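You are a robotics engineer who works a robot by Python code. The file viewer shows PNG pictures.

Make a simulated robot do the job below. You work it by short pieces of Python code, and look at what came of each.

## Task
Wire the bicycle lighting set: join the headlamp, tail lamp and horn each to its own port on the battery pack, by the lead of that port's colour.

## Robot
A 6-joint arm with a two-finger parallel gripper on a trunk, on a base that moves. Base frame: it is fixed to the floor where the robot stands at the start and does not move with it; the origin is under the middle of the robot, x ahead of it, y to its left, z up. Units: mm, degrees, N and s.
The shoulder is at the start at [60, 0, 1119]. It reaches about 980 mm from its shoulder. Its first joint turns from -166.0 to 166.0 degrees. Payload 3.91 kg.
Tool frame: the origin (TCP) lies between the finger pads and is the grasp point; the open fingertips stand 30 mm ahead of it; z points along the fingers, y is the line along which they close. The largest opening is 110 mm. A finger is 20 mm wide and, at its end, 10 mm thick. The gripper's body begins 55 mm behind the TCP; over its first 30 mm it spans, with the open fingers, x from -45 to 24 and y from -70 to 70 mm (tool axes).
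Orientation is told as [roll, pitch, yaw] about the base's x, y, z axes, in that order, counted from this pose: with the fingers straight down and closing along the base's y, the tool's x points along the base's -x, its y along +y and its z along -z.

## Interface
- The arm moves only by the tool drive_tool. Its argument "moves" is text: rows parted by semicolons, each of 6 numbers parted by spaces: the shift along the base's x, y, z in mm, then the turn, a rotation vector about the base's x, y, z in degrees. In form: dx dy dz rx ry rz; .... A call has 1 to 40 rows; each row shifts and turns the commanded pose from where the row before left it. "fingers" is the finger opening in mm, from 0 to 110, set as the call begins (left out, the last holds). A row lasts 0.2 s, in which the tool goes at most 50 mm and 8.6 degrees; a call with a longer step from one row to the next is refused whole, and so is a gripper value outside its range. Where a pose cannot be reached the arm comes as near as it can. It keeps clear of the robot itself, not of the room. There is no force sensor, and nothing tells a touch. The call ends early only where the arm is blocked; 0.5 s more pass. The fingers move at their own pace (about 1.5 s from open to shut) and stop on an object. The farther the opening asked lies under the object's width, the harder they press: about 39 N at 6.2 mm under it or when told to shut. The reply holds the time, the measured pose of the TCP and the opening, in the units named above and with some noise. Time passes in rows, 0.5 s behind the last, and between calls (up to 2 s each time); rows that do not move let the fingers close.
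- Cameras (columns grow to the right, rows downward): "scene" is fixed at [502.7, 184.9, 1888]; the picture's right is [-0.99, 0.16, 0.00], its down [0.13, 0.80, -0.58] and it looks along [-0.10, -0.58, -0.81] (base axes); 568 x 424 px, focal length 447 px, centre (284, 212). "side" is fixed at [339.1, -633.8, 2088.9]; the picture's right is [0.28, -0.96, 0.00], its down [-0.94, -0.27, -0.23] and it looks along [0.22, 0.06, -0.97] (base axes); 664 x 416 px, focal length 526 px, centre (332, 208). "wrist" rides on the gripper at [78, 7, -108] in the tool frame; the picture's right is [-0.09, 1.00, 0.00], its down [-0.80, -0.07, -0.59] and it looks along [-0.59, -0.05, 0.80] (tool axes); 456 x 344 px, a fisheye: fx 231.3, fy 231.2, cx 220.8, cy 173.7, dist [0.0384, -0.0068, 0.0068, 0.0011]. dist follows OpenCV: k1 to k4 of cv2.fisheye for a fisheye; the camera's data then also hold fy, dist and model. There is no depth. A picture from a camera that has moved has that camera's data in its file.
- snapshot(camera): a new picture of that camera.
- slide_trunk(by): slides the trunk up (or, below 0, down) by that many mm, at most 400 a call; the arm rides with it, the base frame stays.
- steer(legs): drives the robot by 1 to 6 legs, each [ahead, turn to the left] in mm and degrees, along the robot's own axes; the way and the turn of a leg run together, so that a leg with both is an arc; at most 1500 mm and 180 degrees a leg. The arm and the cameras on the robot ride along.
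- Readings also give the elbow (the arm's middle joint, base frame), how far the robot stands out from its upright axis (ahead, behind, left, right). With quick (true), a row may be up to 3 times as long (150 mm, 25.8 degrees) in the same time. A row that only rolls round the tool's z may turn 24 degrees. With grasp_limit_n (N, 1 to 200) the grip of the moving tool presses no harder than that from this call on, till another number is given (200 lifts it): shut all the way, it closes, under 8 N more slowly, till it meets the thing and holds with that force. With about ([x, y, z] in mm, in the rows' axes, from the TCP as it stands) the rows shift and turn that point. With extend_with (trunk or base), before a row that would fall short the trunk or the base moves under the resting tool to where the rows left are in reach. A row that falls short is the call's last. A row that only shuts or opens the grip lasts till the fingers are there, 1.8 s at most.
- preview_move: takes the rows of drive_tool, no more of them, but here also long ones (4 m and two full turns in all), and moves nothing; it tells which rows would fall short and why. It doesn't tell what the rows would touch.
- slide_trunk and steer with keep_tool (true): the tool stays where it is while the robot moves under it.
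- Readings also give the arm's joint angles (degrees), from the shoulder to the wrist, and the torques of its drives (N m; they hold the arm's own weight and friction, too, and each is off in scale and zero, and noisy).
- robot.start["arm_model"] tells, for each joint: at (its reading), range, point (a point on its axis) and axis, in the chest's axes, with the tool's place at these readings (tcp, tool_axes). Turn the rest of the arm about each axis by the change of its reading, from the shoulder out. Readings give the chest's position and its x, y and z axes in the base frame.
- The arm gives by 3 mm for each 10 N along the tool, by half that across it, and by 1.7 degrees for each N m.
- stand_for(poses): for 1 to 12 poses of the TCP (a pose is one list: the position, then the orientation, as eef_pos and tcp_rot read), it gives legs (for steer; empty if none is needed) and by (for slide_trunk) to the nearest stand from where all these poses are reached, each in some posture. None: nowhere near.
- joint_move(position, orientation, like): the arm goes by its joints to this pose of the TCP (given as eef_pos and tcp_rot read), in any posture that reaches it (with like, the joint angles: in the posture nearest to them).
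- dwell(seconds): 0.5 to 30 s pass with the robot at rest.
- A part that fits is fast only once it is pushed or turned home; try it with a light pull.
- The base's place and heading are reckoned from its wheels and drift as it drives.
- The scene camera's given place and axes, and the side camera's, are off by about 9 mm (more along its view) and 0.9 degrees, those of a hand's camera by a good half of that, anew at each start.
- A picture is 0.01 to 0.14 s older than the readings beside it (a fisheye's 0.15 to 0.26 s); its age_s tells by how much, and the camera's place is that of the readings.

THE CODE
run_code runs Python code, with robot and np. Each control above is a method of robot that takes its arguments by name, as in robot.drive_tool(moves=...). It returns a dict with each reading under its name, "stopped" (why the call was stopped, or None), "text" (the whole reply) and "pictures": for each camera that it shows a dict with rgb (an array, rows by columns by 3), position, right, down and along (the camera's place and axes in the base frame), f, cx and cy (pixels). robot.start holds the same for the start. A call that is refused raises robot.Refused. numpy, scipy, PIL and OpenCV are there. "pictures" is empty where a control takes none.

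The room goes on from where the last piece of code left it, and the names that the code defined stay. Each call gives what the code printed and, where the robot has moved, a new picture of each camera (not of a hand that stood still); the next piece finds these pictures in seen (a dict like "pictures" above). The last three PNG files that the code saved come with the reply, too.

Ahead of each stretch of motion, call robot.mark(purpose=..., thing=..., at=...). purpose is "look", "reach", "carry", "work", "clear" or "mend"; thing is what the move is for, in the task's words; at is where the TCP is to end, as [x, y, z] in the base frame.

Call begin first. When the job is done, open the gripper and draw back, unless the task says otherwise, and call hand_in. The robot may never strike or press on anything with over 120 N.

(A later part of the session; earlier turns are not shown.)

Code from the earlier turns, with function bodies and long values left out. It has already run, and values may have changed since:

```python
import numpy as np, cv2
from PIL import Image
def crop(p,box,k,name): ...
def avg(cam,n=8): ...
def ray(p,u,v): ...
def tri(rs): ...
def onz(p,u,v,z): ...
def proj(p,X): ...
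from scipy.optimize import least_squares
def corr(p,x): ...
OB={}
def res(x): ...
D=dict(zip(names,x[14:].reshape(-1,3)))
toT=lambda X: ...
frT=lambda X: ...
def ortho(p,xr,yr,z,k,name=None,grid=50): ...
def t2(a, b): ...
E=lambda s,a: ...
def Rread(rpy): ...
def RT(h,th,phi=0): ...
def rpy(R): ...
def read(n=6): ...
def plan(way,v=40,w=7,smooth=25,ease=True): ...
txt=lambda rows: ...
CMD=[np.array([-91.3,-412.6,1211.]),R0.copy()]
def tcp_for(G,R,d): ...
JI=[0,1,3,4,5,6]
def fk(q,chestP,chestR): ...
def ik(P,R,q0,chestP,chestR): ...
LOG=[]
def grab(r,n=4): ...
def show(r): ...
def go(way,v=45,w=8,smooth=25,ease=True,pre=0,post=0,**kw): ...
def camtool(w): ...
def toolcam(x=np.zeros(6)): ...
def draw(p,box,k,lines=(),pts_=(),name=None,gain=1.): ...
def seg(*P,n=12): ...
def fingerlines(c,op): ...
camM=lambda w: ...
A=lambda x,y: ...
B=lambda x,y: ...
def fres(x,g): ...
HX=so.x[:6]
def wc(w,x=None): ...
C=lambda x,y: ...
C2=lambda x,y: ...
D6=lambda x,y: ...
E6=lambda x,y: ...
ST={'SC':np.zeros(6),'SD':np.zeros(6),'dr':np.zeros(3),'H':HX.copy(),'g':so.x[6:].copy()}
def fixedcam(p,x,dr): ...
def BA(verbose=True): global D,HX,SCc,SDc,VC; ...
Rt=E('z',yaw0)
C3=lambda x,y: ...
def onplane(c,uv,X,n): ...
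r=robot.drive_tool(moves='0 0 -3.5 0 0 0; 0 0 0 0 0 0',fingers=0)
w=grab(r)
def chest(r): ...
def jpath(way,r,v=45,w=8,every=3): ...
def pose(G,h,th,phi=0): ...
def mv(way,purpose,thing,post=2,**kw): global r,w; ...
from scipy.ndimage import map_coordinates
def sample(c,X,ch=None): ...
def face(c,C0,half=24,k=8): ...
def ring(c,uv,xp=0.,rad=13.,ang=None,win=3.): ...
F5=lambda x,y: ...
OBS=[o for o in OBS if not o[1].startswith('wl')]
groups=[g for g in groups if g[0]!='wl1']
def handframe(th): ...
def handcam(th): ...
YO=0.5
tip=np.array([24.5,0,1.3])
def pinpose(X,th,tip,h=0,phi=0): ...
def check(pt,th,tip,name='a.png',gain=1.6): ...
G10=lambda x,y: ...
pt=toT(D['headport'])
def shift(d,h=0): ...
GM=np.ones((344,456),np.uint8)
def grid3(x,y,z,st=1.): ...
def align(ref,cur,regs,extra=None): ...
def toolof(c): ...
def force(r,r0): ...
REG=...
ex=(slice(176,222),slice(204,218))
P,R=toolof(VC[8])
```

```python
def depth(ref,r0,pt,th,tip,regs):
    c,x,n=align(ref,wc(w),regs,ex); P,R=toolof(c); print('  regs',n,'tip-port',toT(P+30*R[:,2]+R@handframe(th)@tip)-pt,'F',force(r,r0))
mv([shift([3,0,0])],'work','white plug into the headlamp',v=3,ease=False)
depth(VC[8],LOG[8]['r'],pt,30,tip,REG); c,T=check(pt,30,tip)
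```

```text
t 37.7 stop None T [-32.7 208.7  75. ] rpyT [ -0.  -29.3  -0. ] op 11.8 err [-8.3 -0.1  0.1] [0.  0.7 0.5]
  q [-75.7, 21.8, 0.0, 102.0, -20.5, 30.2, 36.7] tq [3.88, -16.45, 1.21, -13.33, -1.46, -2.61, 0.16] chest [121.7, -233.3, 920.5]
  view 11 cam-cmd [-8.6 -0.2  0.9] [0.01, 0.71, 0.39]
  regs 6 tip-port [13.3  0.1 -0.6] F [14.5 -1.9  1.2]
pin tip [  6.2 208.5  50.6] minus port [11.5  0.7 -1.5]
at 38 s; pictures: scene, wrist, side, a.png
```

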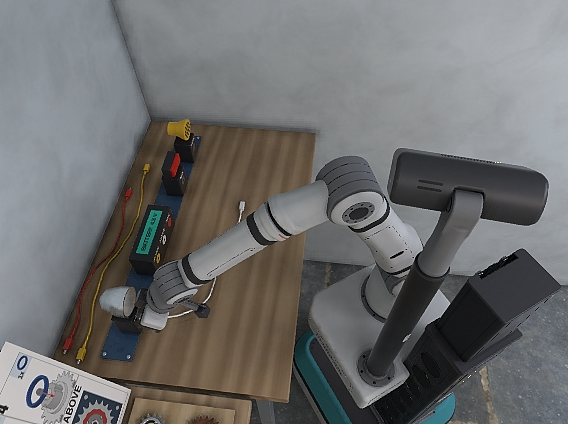

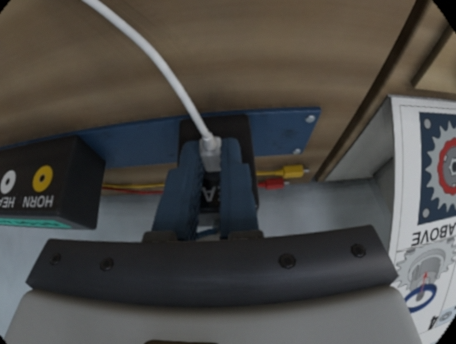

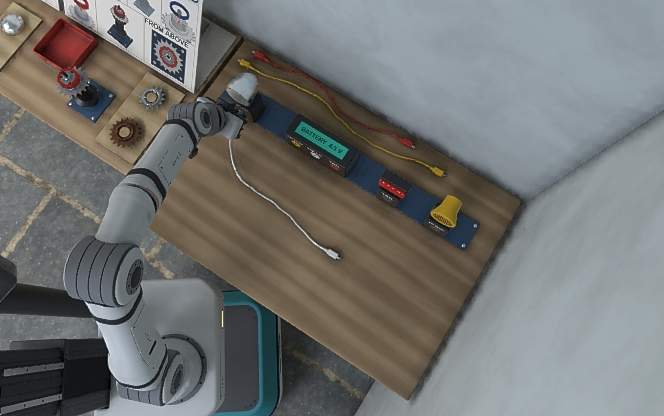

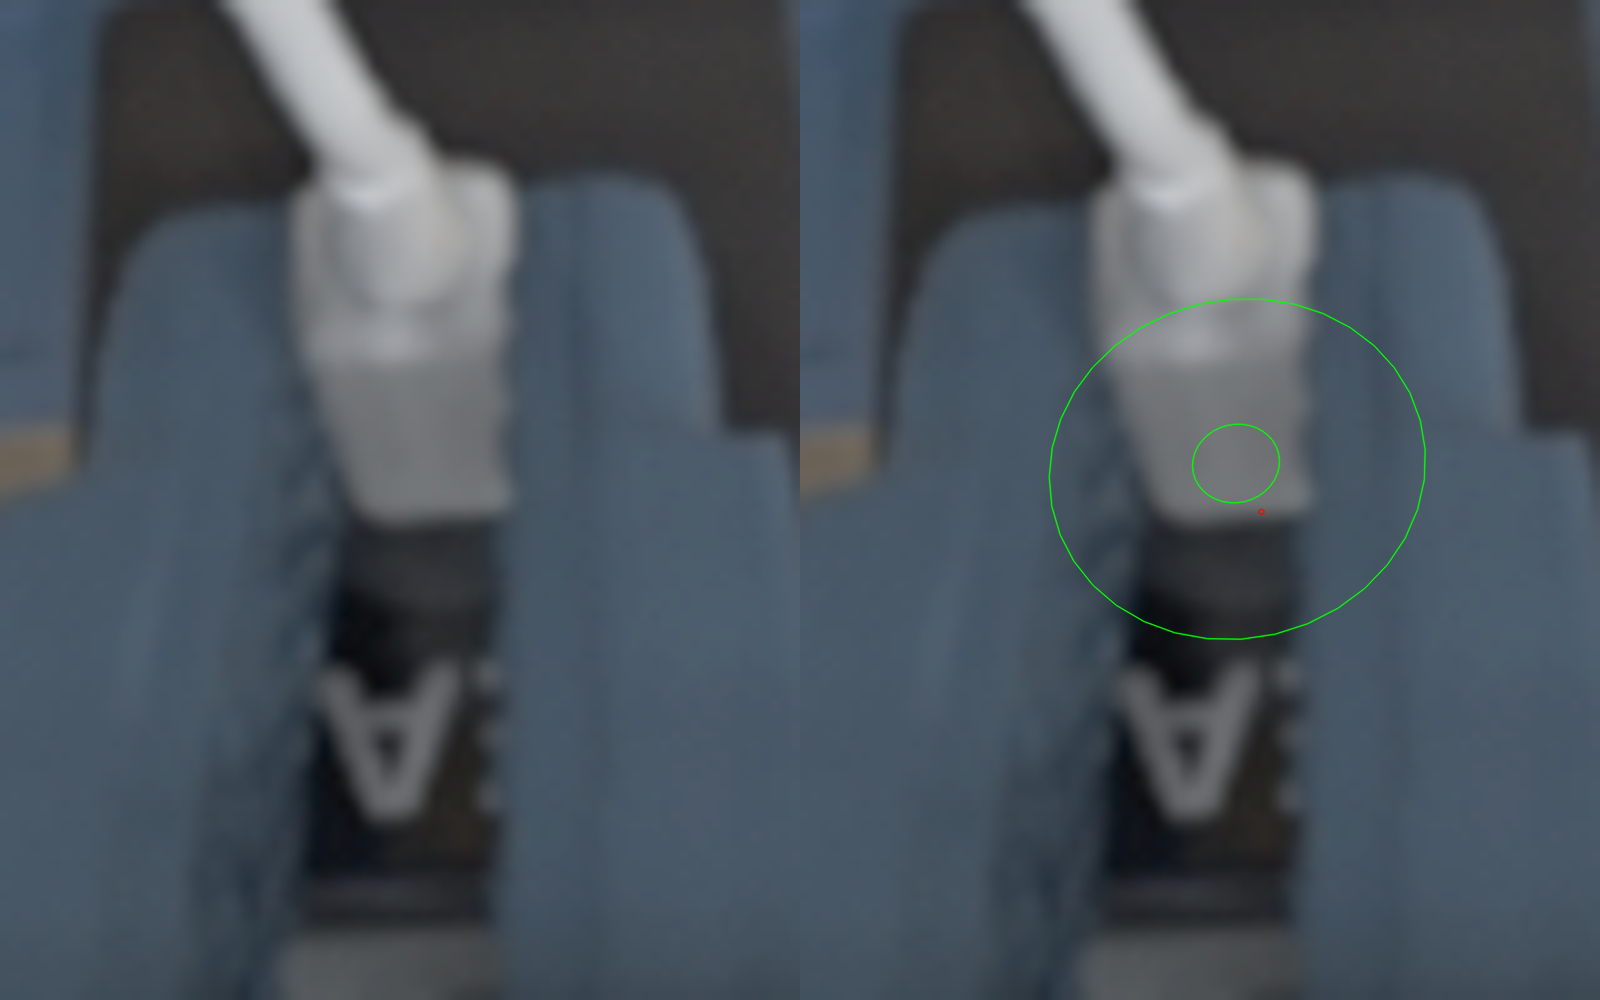

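```python
mv([shift([-7,0,0])],'work','white plug in the headlamp, light pull',v=4,ease=False)
depth(VC[8],LOG[8]['r'],pt,30,tip,REG)
```

```text
t 38.6 stop None T [-33.1 208.6  74.6] rpyT [  0.1 -30.2  -0. ] op 11.8 err [-1.7 -0.2 -0.3] [ 0.1 -0.2  0.5]
  q [-75.9, 21.4, 0.0, 103.0, -22.0, 29.0, 38.1] tq [0.13, -17.06, 1.31, -7.33, -0.33, -0.16, 0.18] chest [122.7, -234.2, 921.3]
  view 12 cam-cmd [-1.1 -0.7  0.9] [0.07, -0.18, 0.55]
  regs 6 tip-port [13.2  0.1 -0.5] F [-2.  -0.5  1.5]
at 39 s; pictures: scene, wrist, side
```

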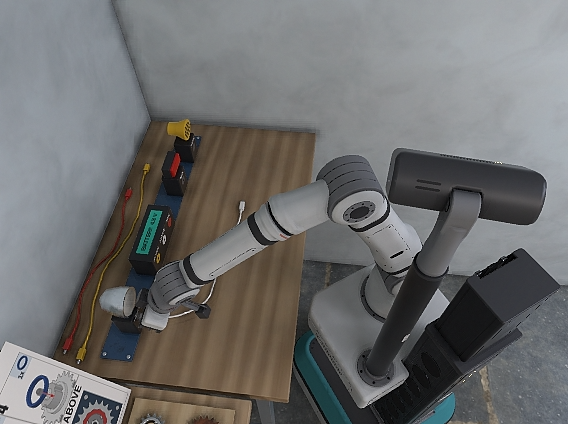

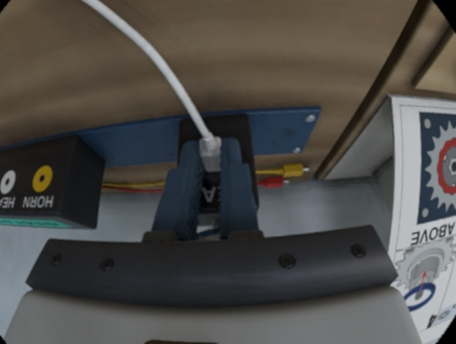

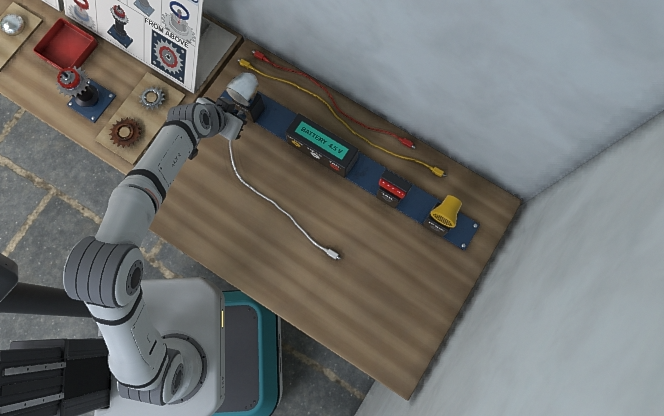

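```python
c,x,n=align(VC[8],wc(w),REG,ex)
for nm,uv,z in [('rear centre',C3(503,463),0),('rear bottom',C3(500,372),-6.2),('rear top',C3(505,552),6.2),('front top',C3(528,722),6.2)]:
    print(nm,toT(onz(c,*uv,850+pt[2]+z))-pt)
def boxlines(c,X,L=26,hw=6.5):
    out=[]
    for x in(0,-L): out.append((proj(c,frT(X+seg([x,-hw,-hw],[x,hw,-hw],[x,hw,hw],[x,-hw,hw],[x,-hw,-hw]))),(0,255,0)))
    return out
draw(c,(185,125,240,200),14,boxlines(c,pt),name='a.png',gain=1.6)
```

```text
rear centre [-24.4   0.3   0. ]
rear bottom [-24.6   0.3  -6.2]
rear top [-25.    0.4   6.2]
front top [-0.7 -1.   6.2]
at 39 s; pictures: a.png
```

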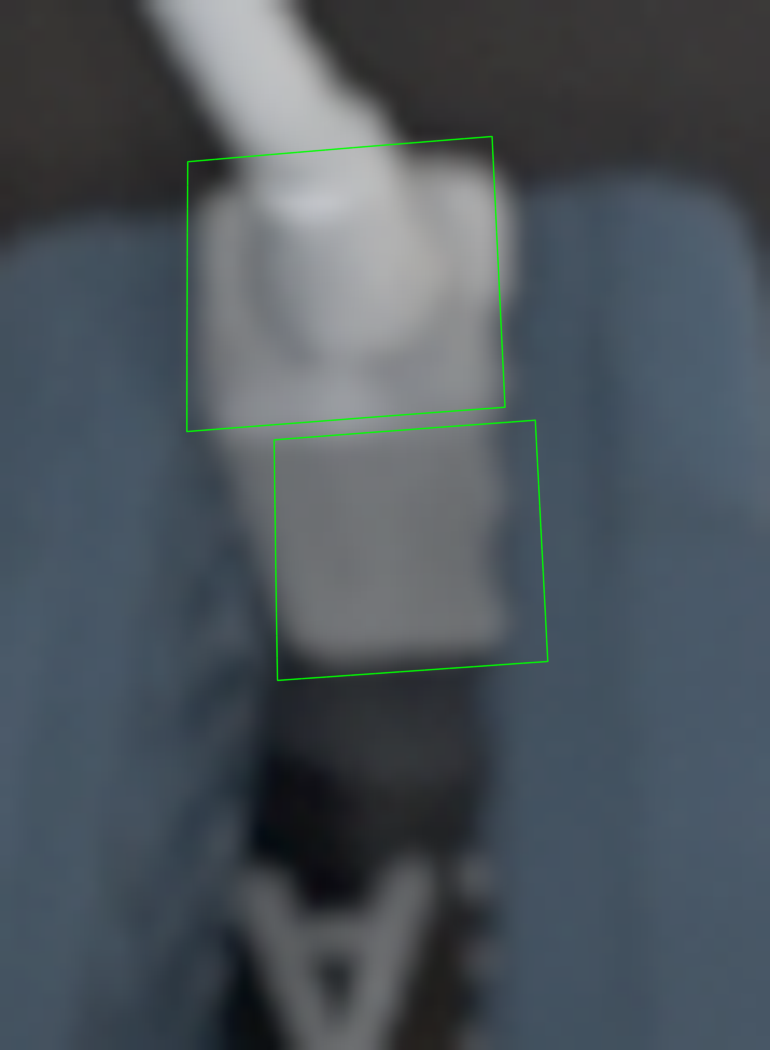

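```python
def fixed(n=6):
    a=avg('scene',n);b=avg('side',n); return fixedcam(a,ST['SC'],ST['dr']),fixedcam(b,ST['SD'],ST['dr'])
sc,sd=fixed()
Image.fromarray(np.hstack([ortho(sd,(-270,-170),(-230,-110),7,6,None,10),ortho(sc,(-270,-170),(-230,-110),7,6,None,10)])).save('a.png')
```

```text
at 39 s; pictures: a.png
```

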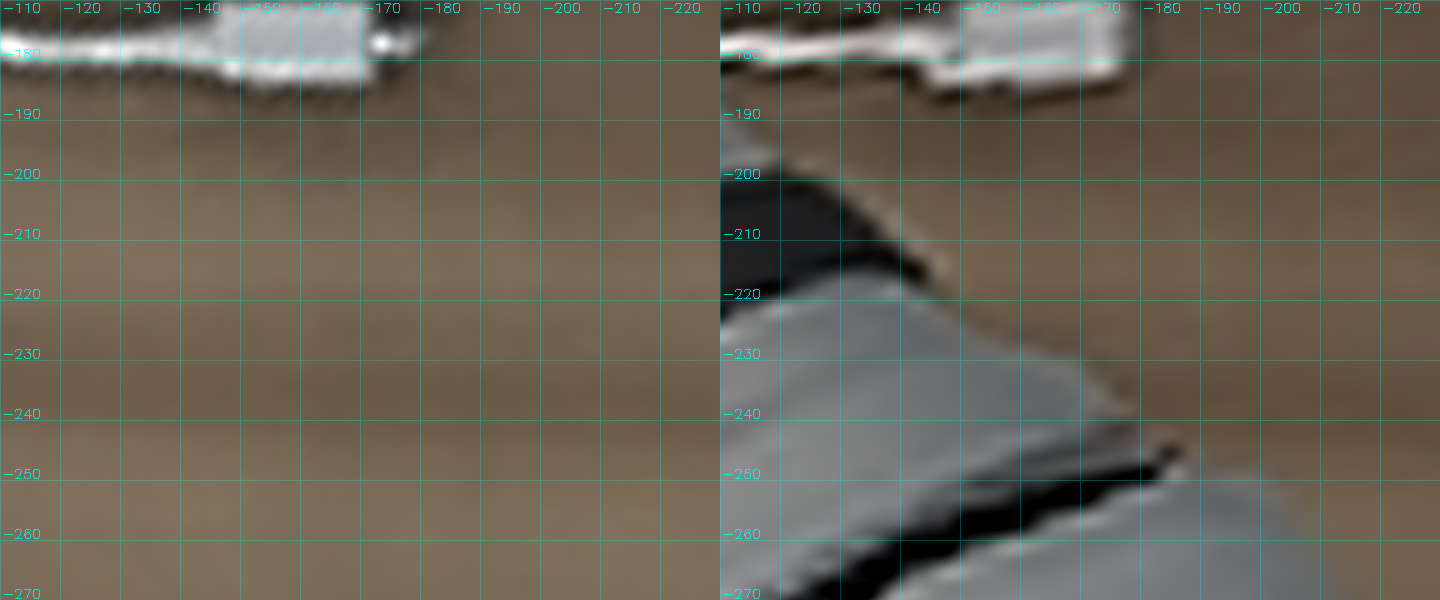

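```python
OFF=np.array([-1.8,-0.6,1.2])
def gpose(G,h,th,phi=0): return pose(np.array(G,float)-OFF,h-YO,th,phi)
def upback(d): return (CMD[0]-d*CMD[1][:,2],CMD[1])
way=[upback(60),gpose([-120,20,105],-45,30),gpose([-176.5,-153,38],-89,30)]
jpath(way,r)
robot.mark(purpose='clear',thing='white plug in the headlamp',at=[float(x) for x in CMD[0]])
r=robot.drive_tool(moves='0 0 0 0 0 0',fingers=36); show(r)
mv(way,'reach','other plug of the white lead')
draw(w,(150,60,280,180),8,name='a.png',gain=1.2)
```

```text
0 [-33.1 208.8  78. ] [-76.   21.3 102.6 -22.1  29.8  38.7] 0.0
3 [-74.5 174.3 127.3] [-75.7  12.5 106.9 -25.   36.8  47.5] 0.0
6 [-108.6   84.3  128.9] [-70.1   7.8 112.8 -32.8  43.   68.8] 0.0
9 [-138.5   -4.6  115.5] [-62.3   6.8 116.4 -36.6  48.2  85.4] 0.0
12 [-162.5  -92.1   80.8] [-52.5  10.6 117.6 -38.7  50.7 100.5] 0.0
15 [-174.8 -137.4   62.8] [-46.9  13.6 116.8 -38.9  52.  107. ] 0.0
every row is in reach
t 39.4 stop None T [-34.2 209.   74.5] rpyT [  0.1 -30.2  -0. ] op 35.8 err [-2.8  0.2 -0.4] [ 0.1 -0.2  0.5]
  q [-75.9, 21.3, 0.0, 103.2, -22.1, 28.9, 38.2] tq [0.93, -16.12, 0.89, -8.47, -0.23, -0.28, 0.13] chest [122.5, -234.1, 921.2]
t 43.1 stop None T [-178.9 -137.3   62.1] rpyT [  0.2 -29.8 -89. ] op 35.8 err [-4.1  0.1 -0.7] [ 0.2 -0.2  0.6]
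  q [-46.7, 13.0, 0.0, 117.5, -38.8, 51.4, 106.4] tq [0.25, -12.36, 1.33, -6.99, -0.67, 0.21, 0.16] chest [122.4, -234.1, 921.2]
  view 13 cam-cmd [-2.1 -0.6  1.7] [0.17, -0.15, 0.59]
at 43 s; pictures: scene, wrist, side, a.png
```

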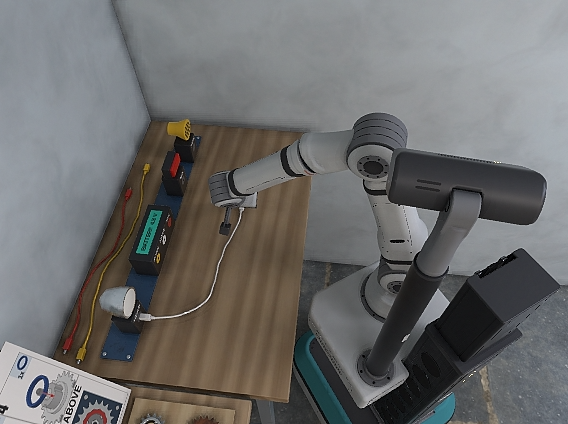

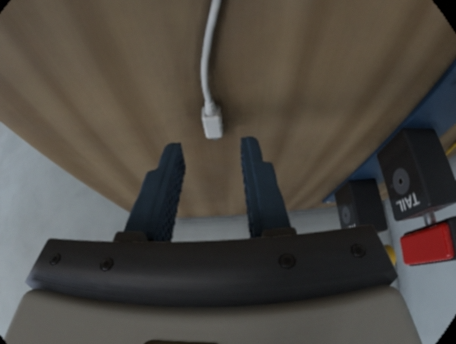

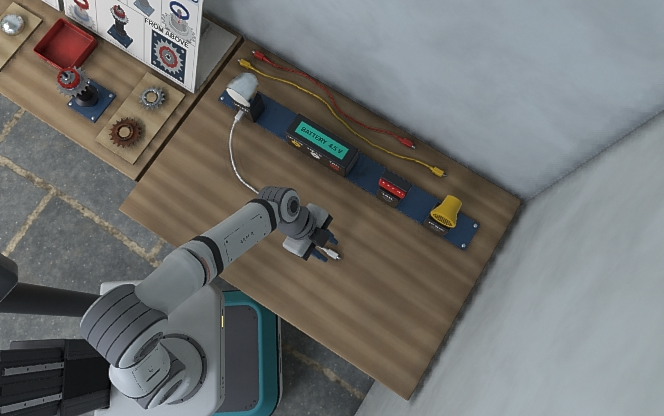

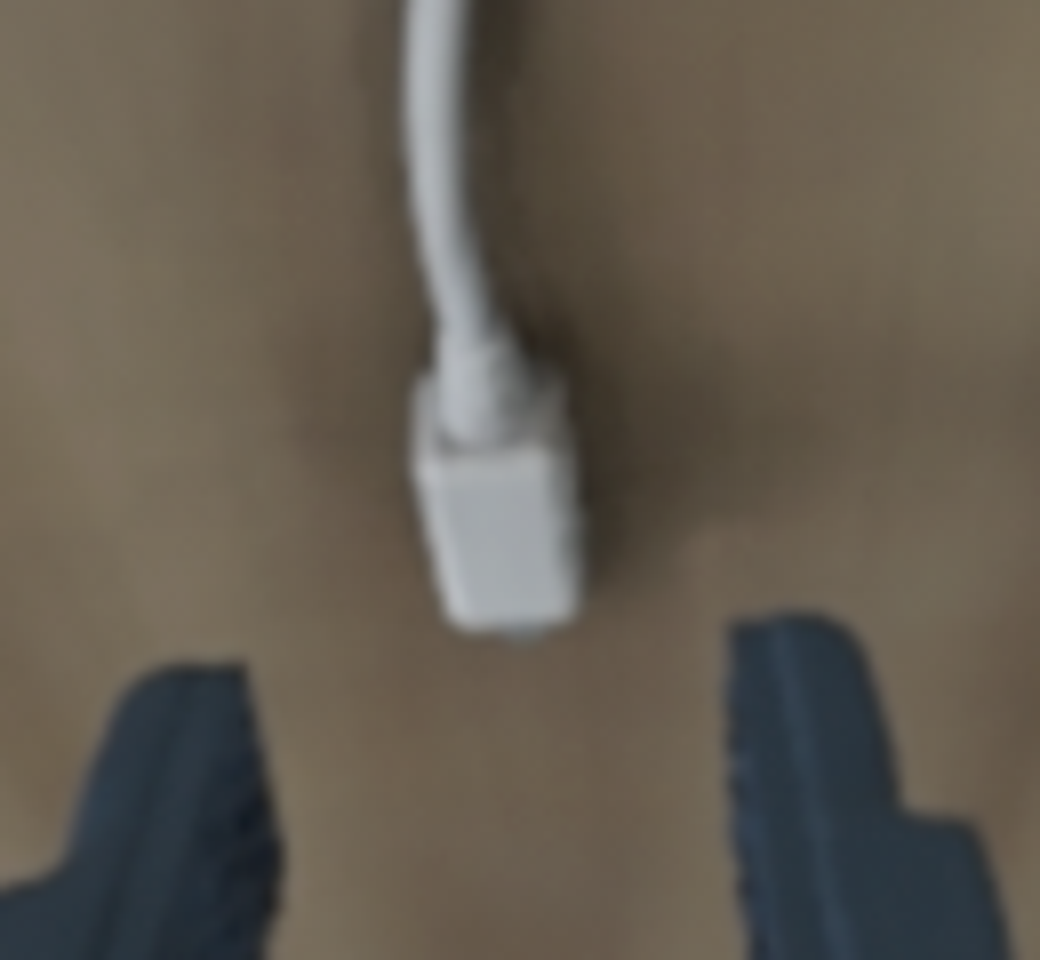

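```python
def plugfrom(c,uvs,z=12.8):
    Q=np.array([toT(onz(c,*uv,850+z)) for uv in uvs]); ax=(Q[2]+Q[3]-Q[0]-Q[1])/2; h=np.degrees(np.arctan2(ax[1],ax[0]))
    print('centre',Q.mean(0),'heading',round(h,1),'len',np.linalg.norm(ax).round(1),'w',np.linalg.norm(Q[0]-Q[1]).round(1),np.linalg.norm(Q[2]-Q[3]).round(1)); return Q.mean(0),h
U=lambda h:np.array([np.cos(np.radians(h)),np.sin(np.radians(h)),0])
K=lambda x,y:(150+x/8,60+y/8)
C0,h=plugfrom(wc(w),[K(416,462),K(560,450),K(450,636),K(577,622)])
G=C0-1*U(h); G[2]=6
OFF=np.array([-2.,-0.6,1.4])
mv([gpose(G+[0,0,14],h,30),gpose(G,h,30)],'reach','other plug of the white lead',v=16,post=1)
print(force(r,LOG[13]['r']))
draw(w,(160,100,270,200),10,name='a.png',gain=1.3)
```

```text
centre [-176.5 -161.6   12.8] heading -90.4 len 27.6 w 12.2 12.5
t 44.4 stop None T [-177.6 -144.2   30.9] rpyT [  0.1 -29.9 -90.5] op 35.8 err [-3.3  0.8  0.3] [ 0.1 -0.1  0.4]
  q [-45.8, 16.3, 0.0, 118.7, -41.2, 48.3, 110.7] tq [-0.02, -13.35, 1.32, -6.67, -0.37, 0.17, 0.22] chest [122.4, -234.1, 921.3]
  view 14 cam-cmd [-0.6 -0.3  1.3] [0.21, -0.05, 0.38]
[-0.5  1.7  0.1]
at 44 s; pictures: scene, wrist, side, a.png
```

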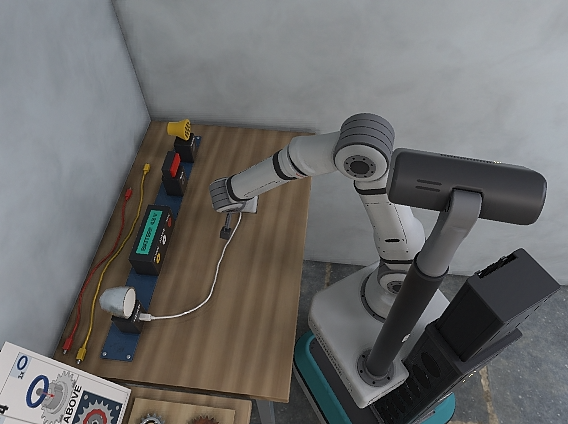

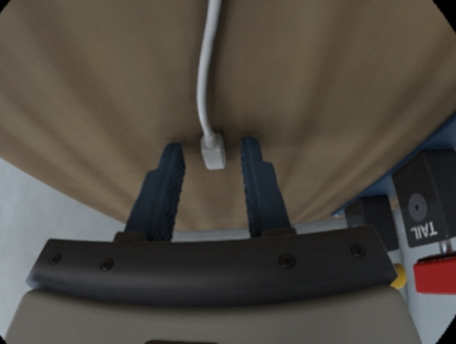

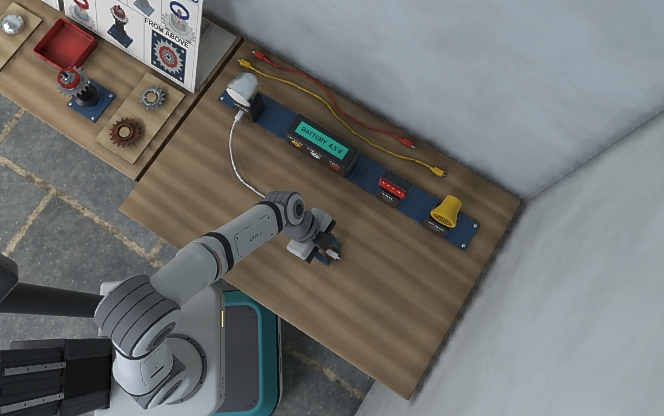

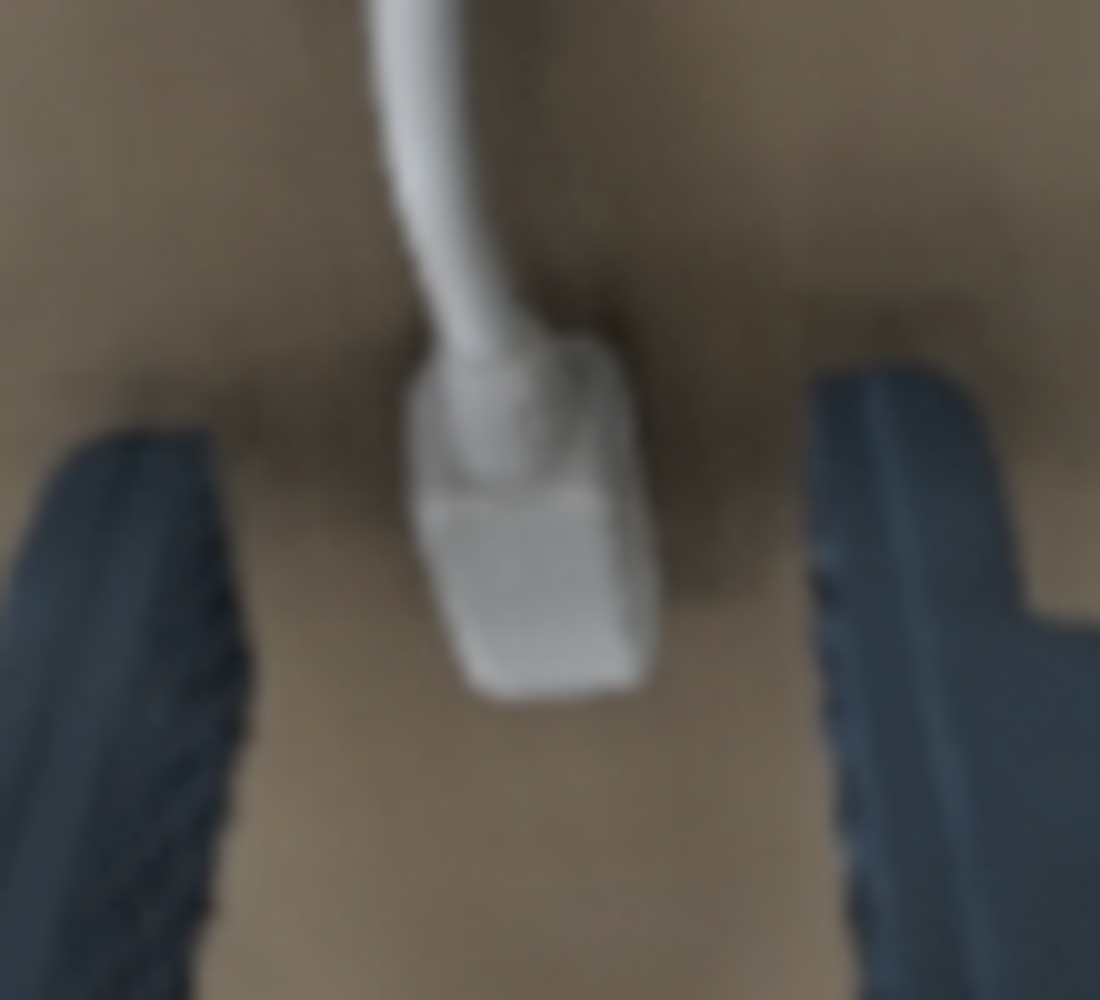

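```python
def edges(c,a,b):  # rays in the hand's forward/up plane
    o,d=ray(c,a,b); return np.degrees(np.arctan2(-d[2],d[0]))
hc=handcam(30)
def fitplug(th,uvs,b0=None,sb=.7,H=12.4,L=24.4):
    hc=handcam(th); el=np.array([edges(hc,*uv) for uv in uvs]); o=hc['position'][[0,2]]
    def f(x):
        cs,sn=np.cos(np.radians(x[2])),np.sin(np.radians(x[2])); Pp=np.array([[-L/2,-H/2],[-L/2,H/2],[L/2,H/2]])@np.array([[cs,sn],[-sn,cs]])+x[:2]-o
        return np.r_[(np.degrees(np.arctan2(-Pp[:,1],Pp[:,0]))-el)/np.array([.12,.2,.08]),(x[1]-b0)/sb]
    so=least_squares(f,[0,b0,0]); a,b,p=so.x; tip=np.array([a+23.5*np.cos(np.radians(p)),0,b+23.5*np.sin(np.radians(p))])
    print('centre a,b %.1f %.1f pitch %.1f'%(a,b,p),'tip',tip,'res',so.fun); return tip,p
fitplug(30,[C3(500,372),C3(505,552),C3(528,722)],1.8)
fitplug(30,[C3(520,342),C3(515,500),C3(560,697)],1.)
fitplug(30,[C3(500,328),C3(500,497),C3(535,678)],-1.5)
def prof(p,u0,u1,v0,v1):
    I=p['rgb'].astype(float).mean(2)[v0:v1,u0:u1].mean(1); print(dict(zip(range(v0,v1),I.round().astype(int).tolist())))
prof(LOG[14],218,220,130,152); prof(LOG[14],212,217,146,174);prof(LOG[7],218,220,132,158); prof(LOG[8],209,215,150,176)
sc,sd=fixed()
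Image.fromarray(np.hstack([ortho(sd,(-220,-130),(-200,-110),7,7,None,10),ortho(sc,(-220,-130),(-200,-110),7,7,None,10)])).save('a.png')
```

```text
centre a,b -0.8 1.7 pitch -0.5 tip [22.7  0.   1.5] res [ 0.2 -0.2 -0.1 -0.1]
centre a,b -2.2 0.4 pitch 1.5 tip [21.3  0.   1.1] res [ 1.4 -1.7 -0.5 -0.8]
centre a,b -0.5 -1.7 pitch 0.1 tip [23.   0.  -1.7] res [ 0.6 -0.7 -0.2 -0.3]
{130: 25, 131: 22, 132: 22, 133: 31, 134: 43, 135: 45, 136: 46, 137: 47, 138: 50, 139: 54, 140: 58, 141: 62, 142: 67, 143: 70, 144: 74, 145: 79, 146: 83, 147: 88, 148: 97, 149: 108, 150: 113, 151: 111}
{146: 88, 147: 91, 148: 99, 149: 108, 150: 112, 151: 113, 152: 113, 153: 113, 154: 113, 155: 114, 156: 114, 157: 115, 158: 115, 159: 117, 160: 119, 161: 121, 162: 123, 163: 127, 164: 130, 165: 131, 166: 134, 167: 133, 168: 123, 169: 101, 170: 76, 171: 68, 172: 69, 173: 70}
{132: 51, 133: 51, 134: 50, 135: 50, 136: 61, 137: 86, 138: 110, 139: 122, 140: 123, 141: 121, 142: 117, 143: 116, 144: 112, 145: 106, 146: 98, 147: 88, 148: 83, 149: 81, 150: 81, 151: 82, 152: 81, 153: 78, 154: 74, 155: 70, 156: 70, 157: 71}
{150: 105, 151: 103, 152: 107, 153: 111, 154: 110, 155: 102, 156: 90, 157: 83, 158: 83, 159: 84, 160: 84, 161: 84, 162: 85, 163: 87, 164: 89, 165: 90, 166: 92, 167: 95, 168: 98, 169: 100, 170: 97, 171: 81, 172: 55, 173: 37, 174: 35, 175: 36}
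at 44 s; pictures: a.png
```

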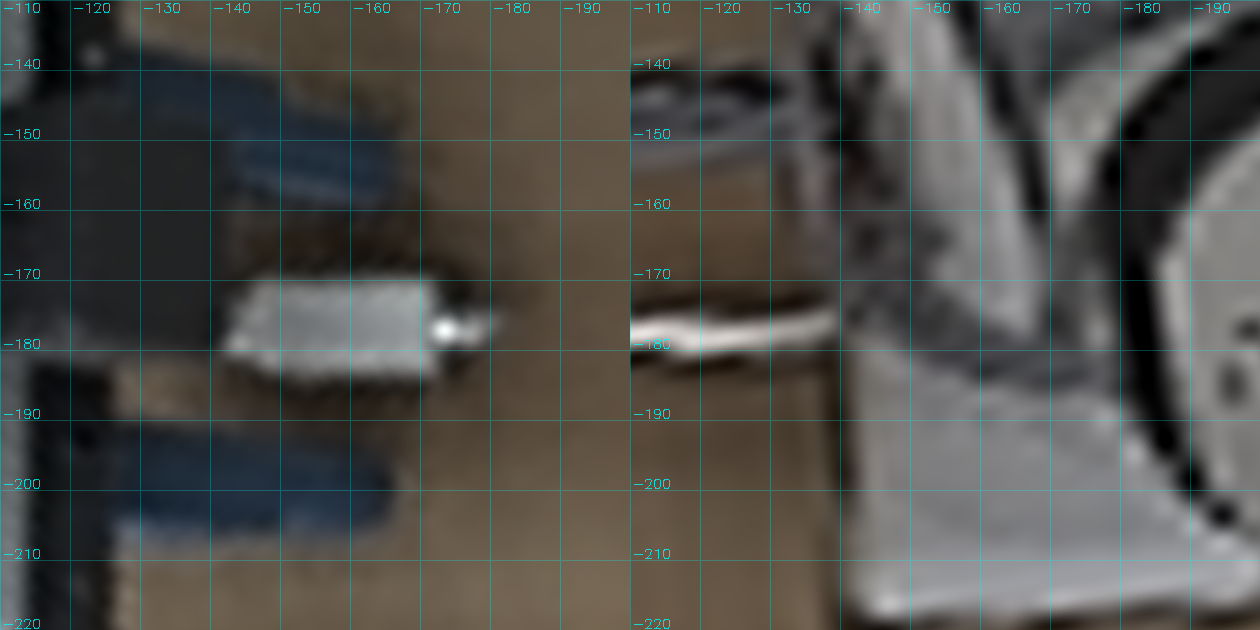

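```python
def grip(thing,op=0):
    global r
    robot.mark(purpose='reach',thing=thing,at=[float(x) for x in CMD[0]])
    r=robot.drive_tool(moves='0 0 0 0 0 0',fingers=op); show(r)
grip('other plug of the white lead')
assert 9<r['opening']<15
tip=np.array([21.5,0,1.2]); pt=toT(D['port W']); YO=0.3
way=[shift([0,0,35]),gpose([-125,-60,65],-30,30),pinpose(pt+[-40,-2,3],30,tip),pinpose(pt+[-15,0,0],30,tip)]
mv(way,'carry','white lead to the battery HEAD port',v=40)
c,T=check(pt,30,tip,gain=1.2)
```

```text
t 45.4 stop None T [-177.5 -143.9   31. ] rpyT [  0.1 -29.9 -90.5] op 11.7 err [-3.3  1.   0.4] [ 0.1 -0.1  0.4]
  q [-45.8, 16.3, 0.0, 118.7, -41.2, 48.3, 110.7] tq [0.65, -13.11, 1.39, -6.78, -0.57, 0.13, 0.16] chest [122.5, -234.1, 921.3]
t 49.1 stop None T [-57.    0.7  75.7] rpyT [  0.2 -29.9  -0.1] op 11.7 err [-3.2  0.4  0.3] [0.2 0.1 0.3]
  q [-51.5, 14.1, 0.0, 113.4, 4.5, 22.7, -6.7] tq [0.5, -12.97, 1.58, -8.4, -0.19, -0.54, 0.19] chest [122.5, -234.2, 921.2]
  view 15 cam-cmd [-1.  -0.1  2.6] [0.21, 0.17, 0.33]
pin tip [-18.4   0.3  53.1] minus port [-14.1   0.7   1.1]
at 49 s; pictures: scene, wrist, side, a.png
```

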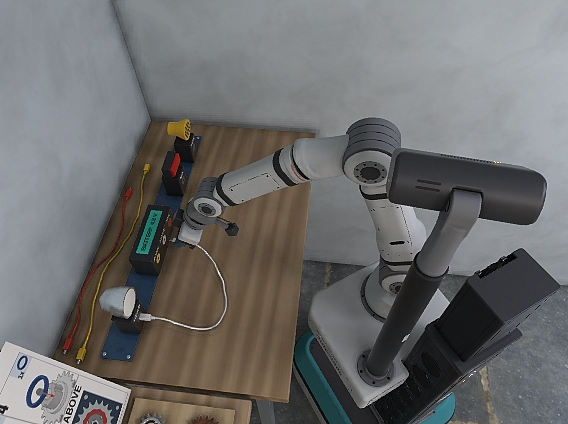

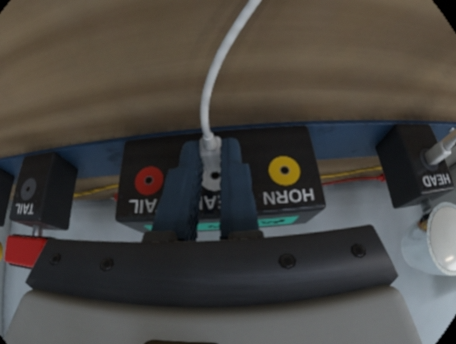

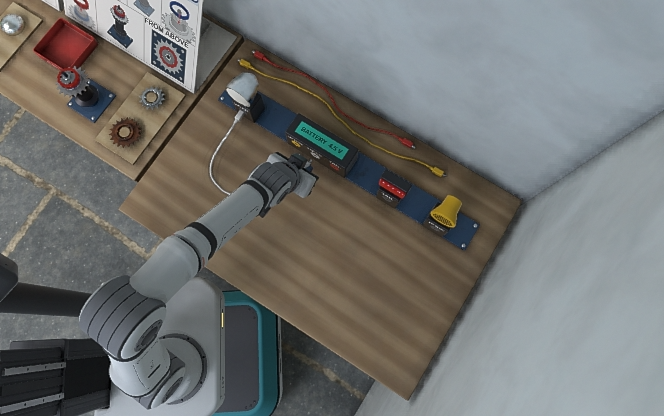

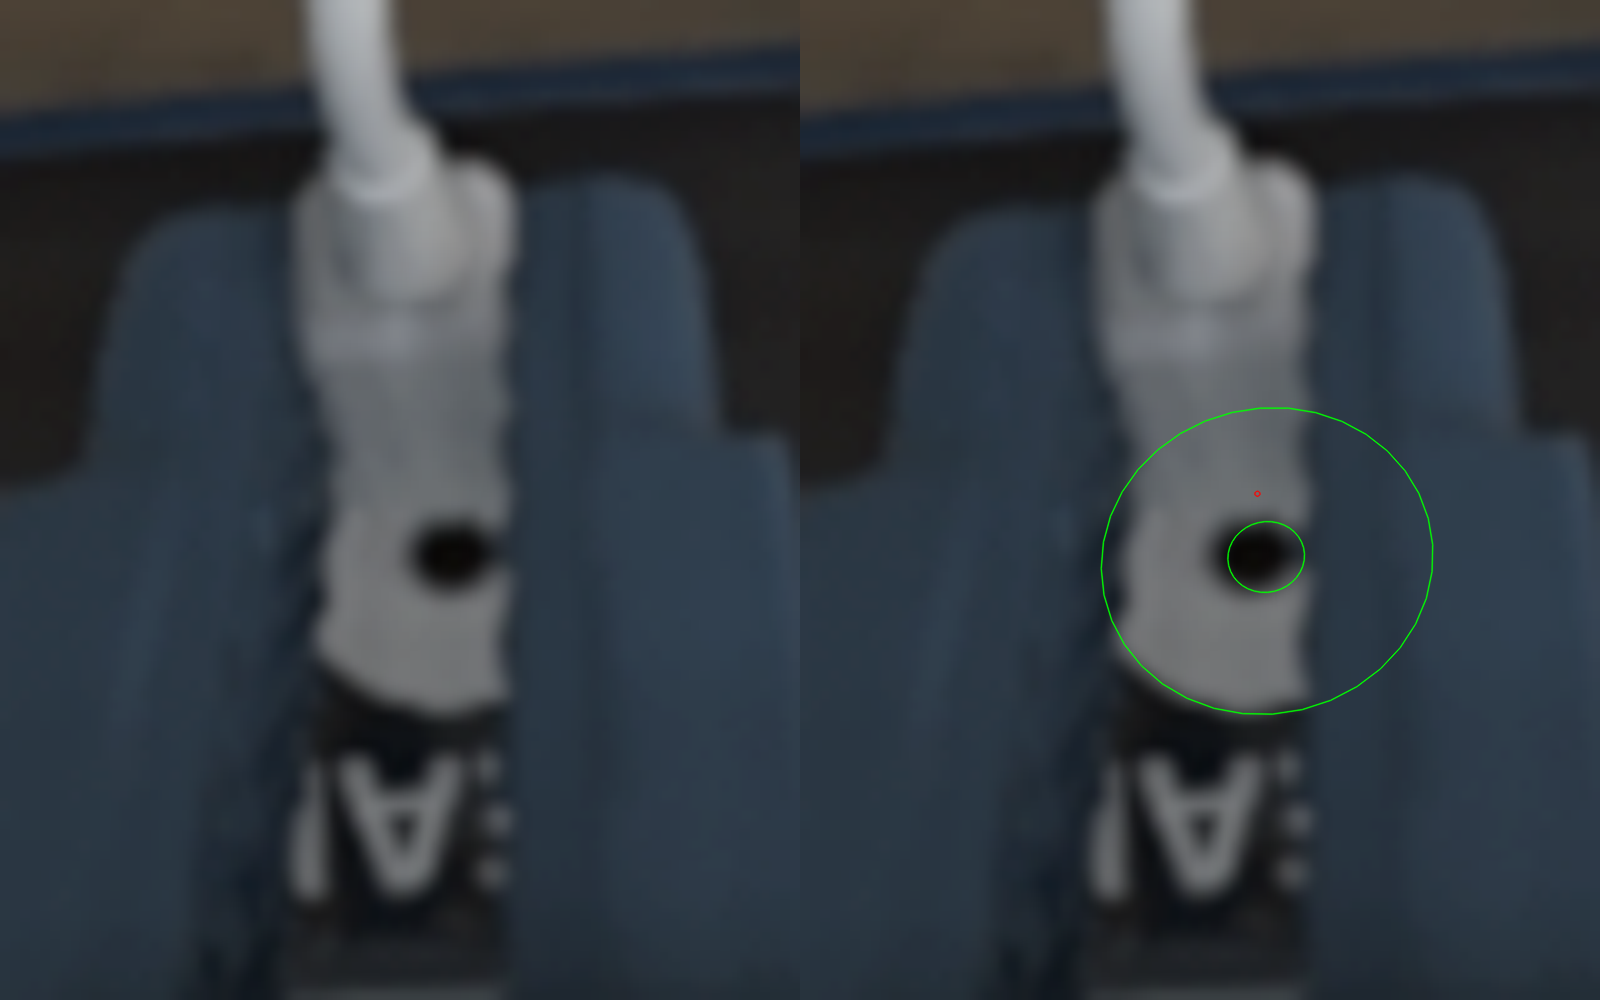

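```python
tip=np.array([22.6,0,1.6]); v=len(LOG)-1; c=wc(w)
for k in('port Y','port R'):
    uv,C0,rad,e=ring(c,proj(c,D[k])[0],-4.4); print(k,C0,rad,e); OBS.append((v,k,uv,.25))
uv,C0,rad,e=ring(c,(28.5,189),-4.4); print('tail',C0,rad,e); OBS.append((v,'tailport',uv,.4))
c13=wc(LOG[13]); uv,C0,rad,e=ring(c13,(400.5,181),-4.4); print('tail13',C0,rad,e); OBS.append((13,'tailport',uv,.3))
OBS.append((v,'port W',G10(452,557),.3))
OBS=[o for o in OBS if not(o[0] in('SC','SD') and o[1] in('tailport','hornport','headport'))]+[('SC','hornport',OB['hornport'][0],1.5),('SD','hornport',OB['hornport'][1],1.5)]
groups[3]=['port Y','port W','port R','headport','tailport','hornport']
BA()
for k in('headport','port Y','port W','port R','hornport','tailport'): print(k,toT(D[k]),end='; ')
def offset(c,pt,th,tip): P,R=toolof(c); return pt-toT(P+30*R[:,2]+R@handframe(th)@tip)
pt=toT(D['port W']); d=offset(VC[v],pt,30,tip); print('\nport - tip',d)
draw(w,(370,110,456,210),9,name='a.png',gain=1.4)
```

```text
port Y [-4.4 53.1 51.8] 12.67 0.01
port R [ -4.4 -56.   52. ] 12.54 0.09
tail [  -4.4 -199.7   52.3] 12.5 0.11
tail13 [  -4.4 -198.9   52.4] 12.55 0.1
cost 25.824609409554977 {'SC': [3.98, -5.83, -13.38, 0.19, -0.17, -0.16], 'SD': [-1.45, 2.22, 4.15, 0.2, 0.24, 0.46], 'dr': [5.65, -7.88, 0.18], 'H': [-1.15, 5.92, 11.79, 0.26, -0.04, 0.14], 'g': [2.36, 0.02]}
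[[-0.21, -0.44, -0.09, -0.07, 0.07, -0.05], [-0.03, 0.15, 0.12, 0.04, -0.03, 0.04], [0.53, -0.25, -0.18, -0.05, -0.0, 0.04], [-0.15, 0.19, 0.12, 0.02, -0.01, -0.02], [-0.11, -0.04, -0.06, 0.01, 0.01, -0.02], [0.09, 0.26, -0.01, 0.01, -0.0, 0.05]]
headport [ -4.  207.7  51.6]; port Y [-4.1 53.6 51.7]; port W [-4.2 -1.1 51.8]; port R [ -4.2 -55.7  51.9]; hornport [  -6.6 -332.    51.8]; tailport [  -3.6 -200.4   51.8]; 
port - tip [13.1 -1.8 -1.6]
at 49 s; pictures: a.png
```

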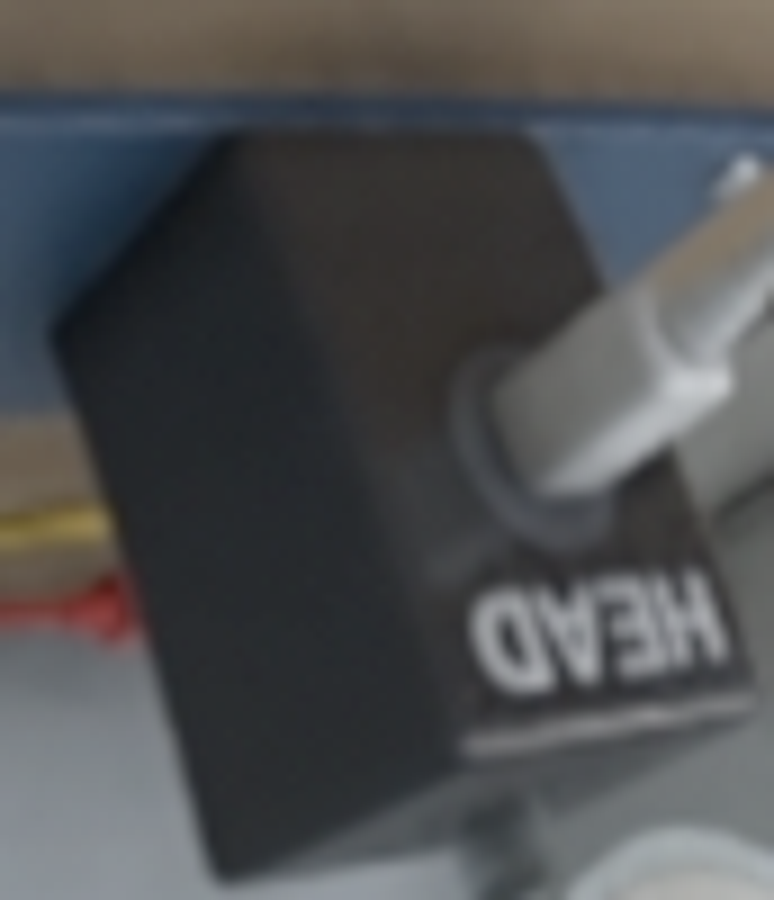

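```python
tip=np.array([23.4,0,1.5]); d=offset(VC[v],pt,30,tip); print(d); ref=VC[v]; r0=LOG[v]['r']
def insert(d,thing,over=5.7):
    mv([shift([5,d[1],d[2]]),shift([d[0]+11.2+over,d[1],d[2]])],'work',thing,v=5,smooth=15)
insert(d,'white plug into the battery HEAD port')
REG=[grid3(-4.2,(-78,-30),(34,80)),grid3(-4.2,(30,78),(34,80)),grid3(-4.2,(-12,12),(65,79),.6),grid3(-4.2,(-225,-178),(36,80)),grid3(-4.2,(184,231),(65,80))]
depth(ref,r0,pt,30,tip,REG); c,T=check(pt,30,tip,gain=1.3)
```

```text
[12.3 -1.8 -1.5]
t 51.2 stop None T [-32.7  -1.   74.3] rpyT [  0.3 -29.4  -0. ] op 11.7 err [-8.   0.5  0.4] [0.3 0.6 0.4]
  q [-51.4, 17.5, 0.0, 108.6, 4.7, 24.6, -7.0] tq [1.75, -13.68, 1.06, -10.82, -0.13, -2.28, 0.2] chest [120.5, -233.5, 920.4]
  view 16 cam-cmd [-7.8  0.2  2.4] [0.31, 0.67, 0.49]
  regs 5 tip-port [11.2  0.2 -0.2] F [ 8.5 -1.6 -0.6]
pin tip [ 5.7 -1.1 51.3] minus port [ 9.9  0.1 -0.5]
at 51 s; pictures: scene, wrist, side, a.png
```

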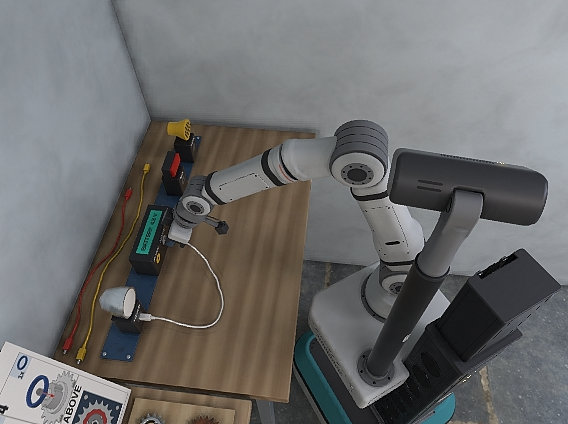

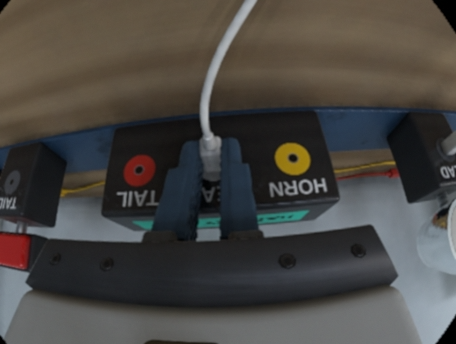

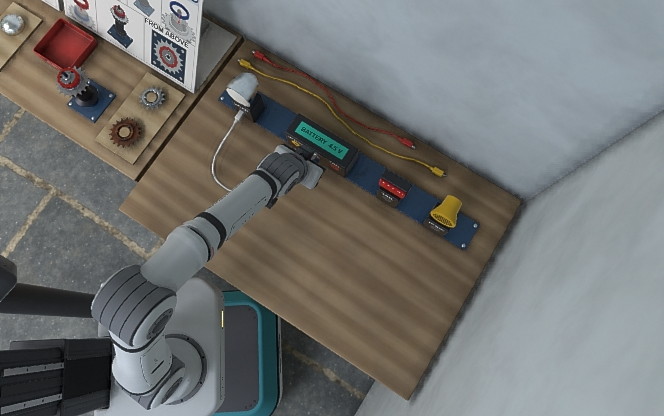

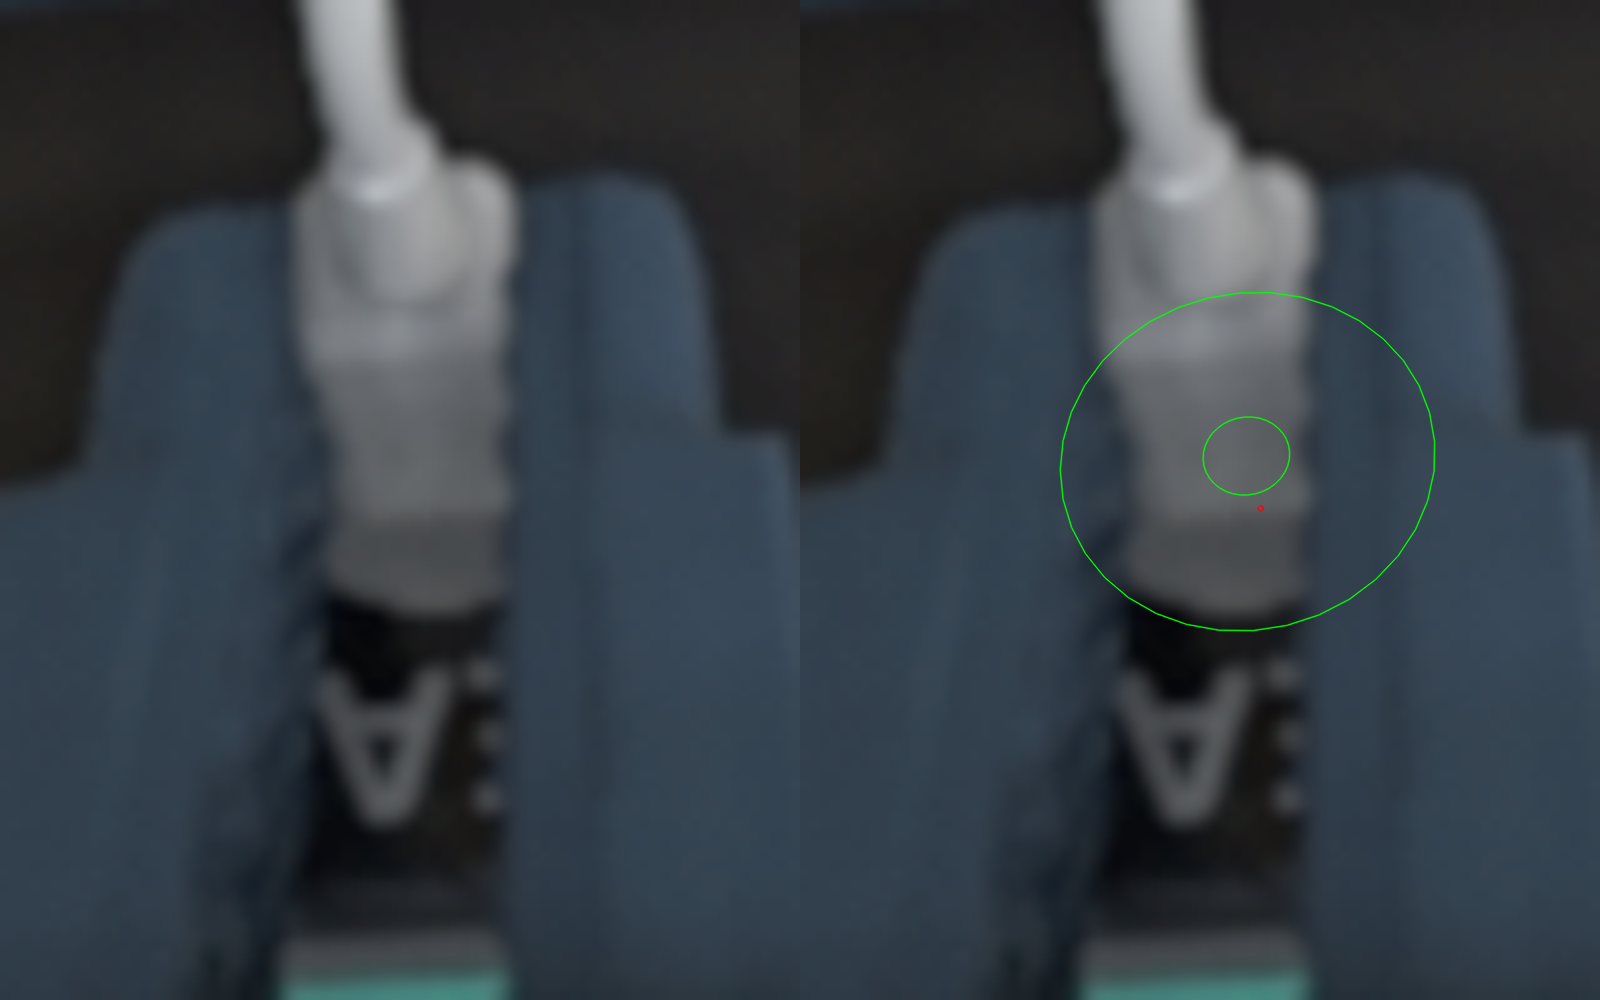

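```python
mv([shift([4.5,0,0])],'work','white plug into the battery HEAD port',v=3,ease=False)
depth(ref,r0,pt,30,tip,REG); c,T=check(pt,30,tip,gain=1.3)
```

```text
t 52.1 stop None T [-32.3  -1.   74.6] rpyT [  0.4 -28.6  -0. ] op 11.7 err [-12.2   0.5   0.7] [0.4 1.4 0.5]
  q [-51.4, 17.9, 0.0, 107.9, 4.4, 25.7, -6.8] tq [1.28, -14.54, 1.59, -16.86, -0.03, -4.56, 0.27] chest [120.6, -232.8, 920.7]
  view 17 cam-cmd [-10.9  -0.1   2.3] [0.22, 1.21, 0.53]
  regs 5 tip-port [11.3  0.2 -0.3] F [18.1 -1.4  2.6]
pin tip [ 6.9 -1.4 50.9] minus port [11.  -0.2 -0.9]
at 52 s; pictures: scene, wrist, side, a.png
```

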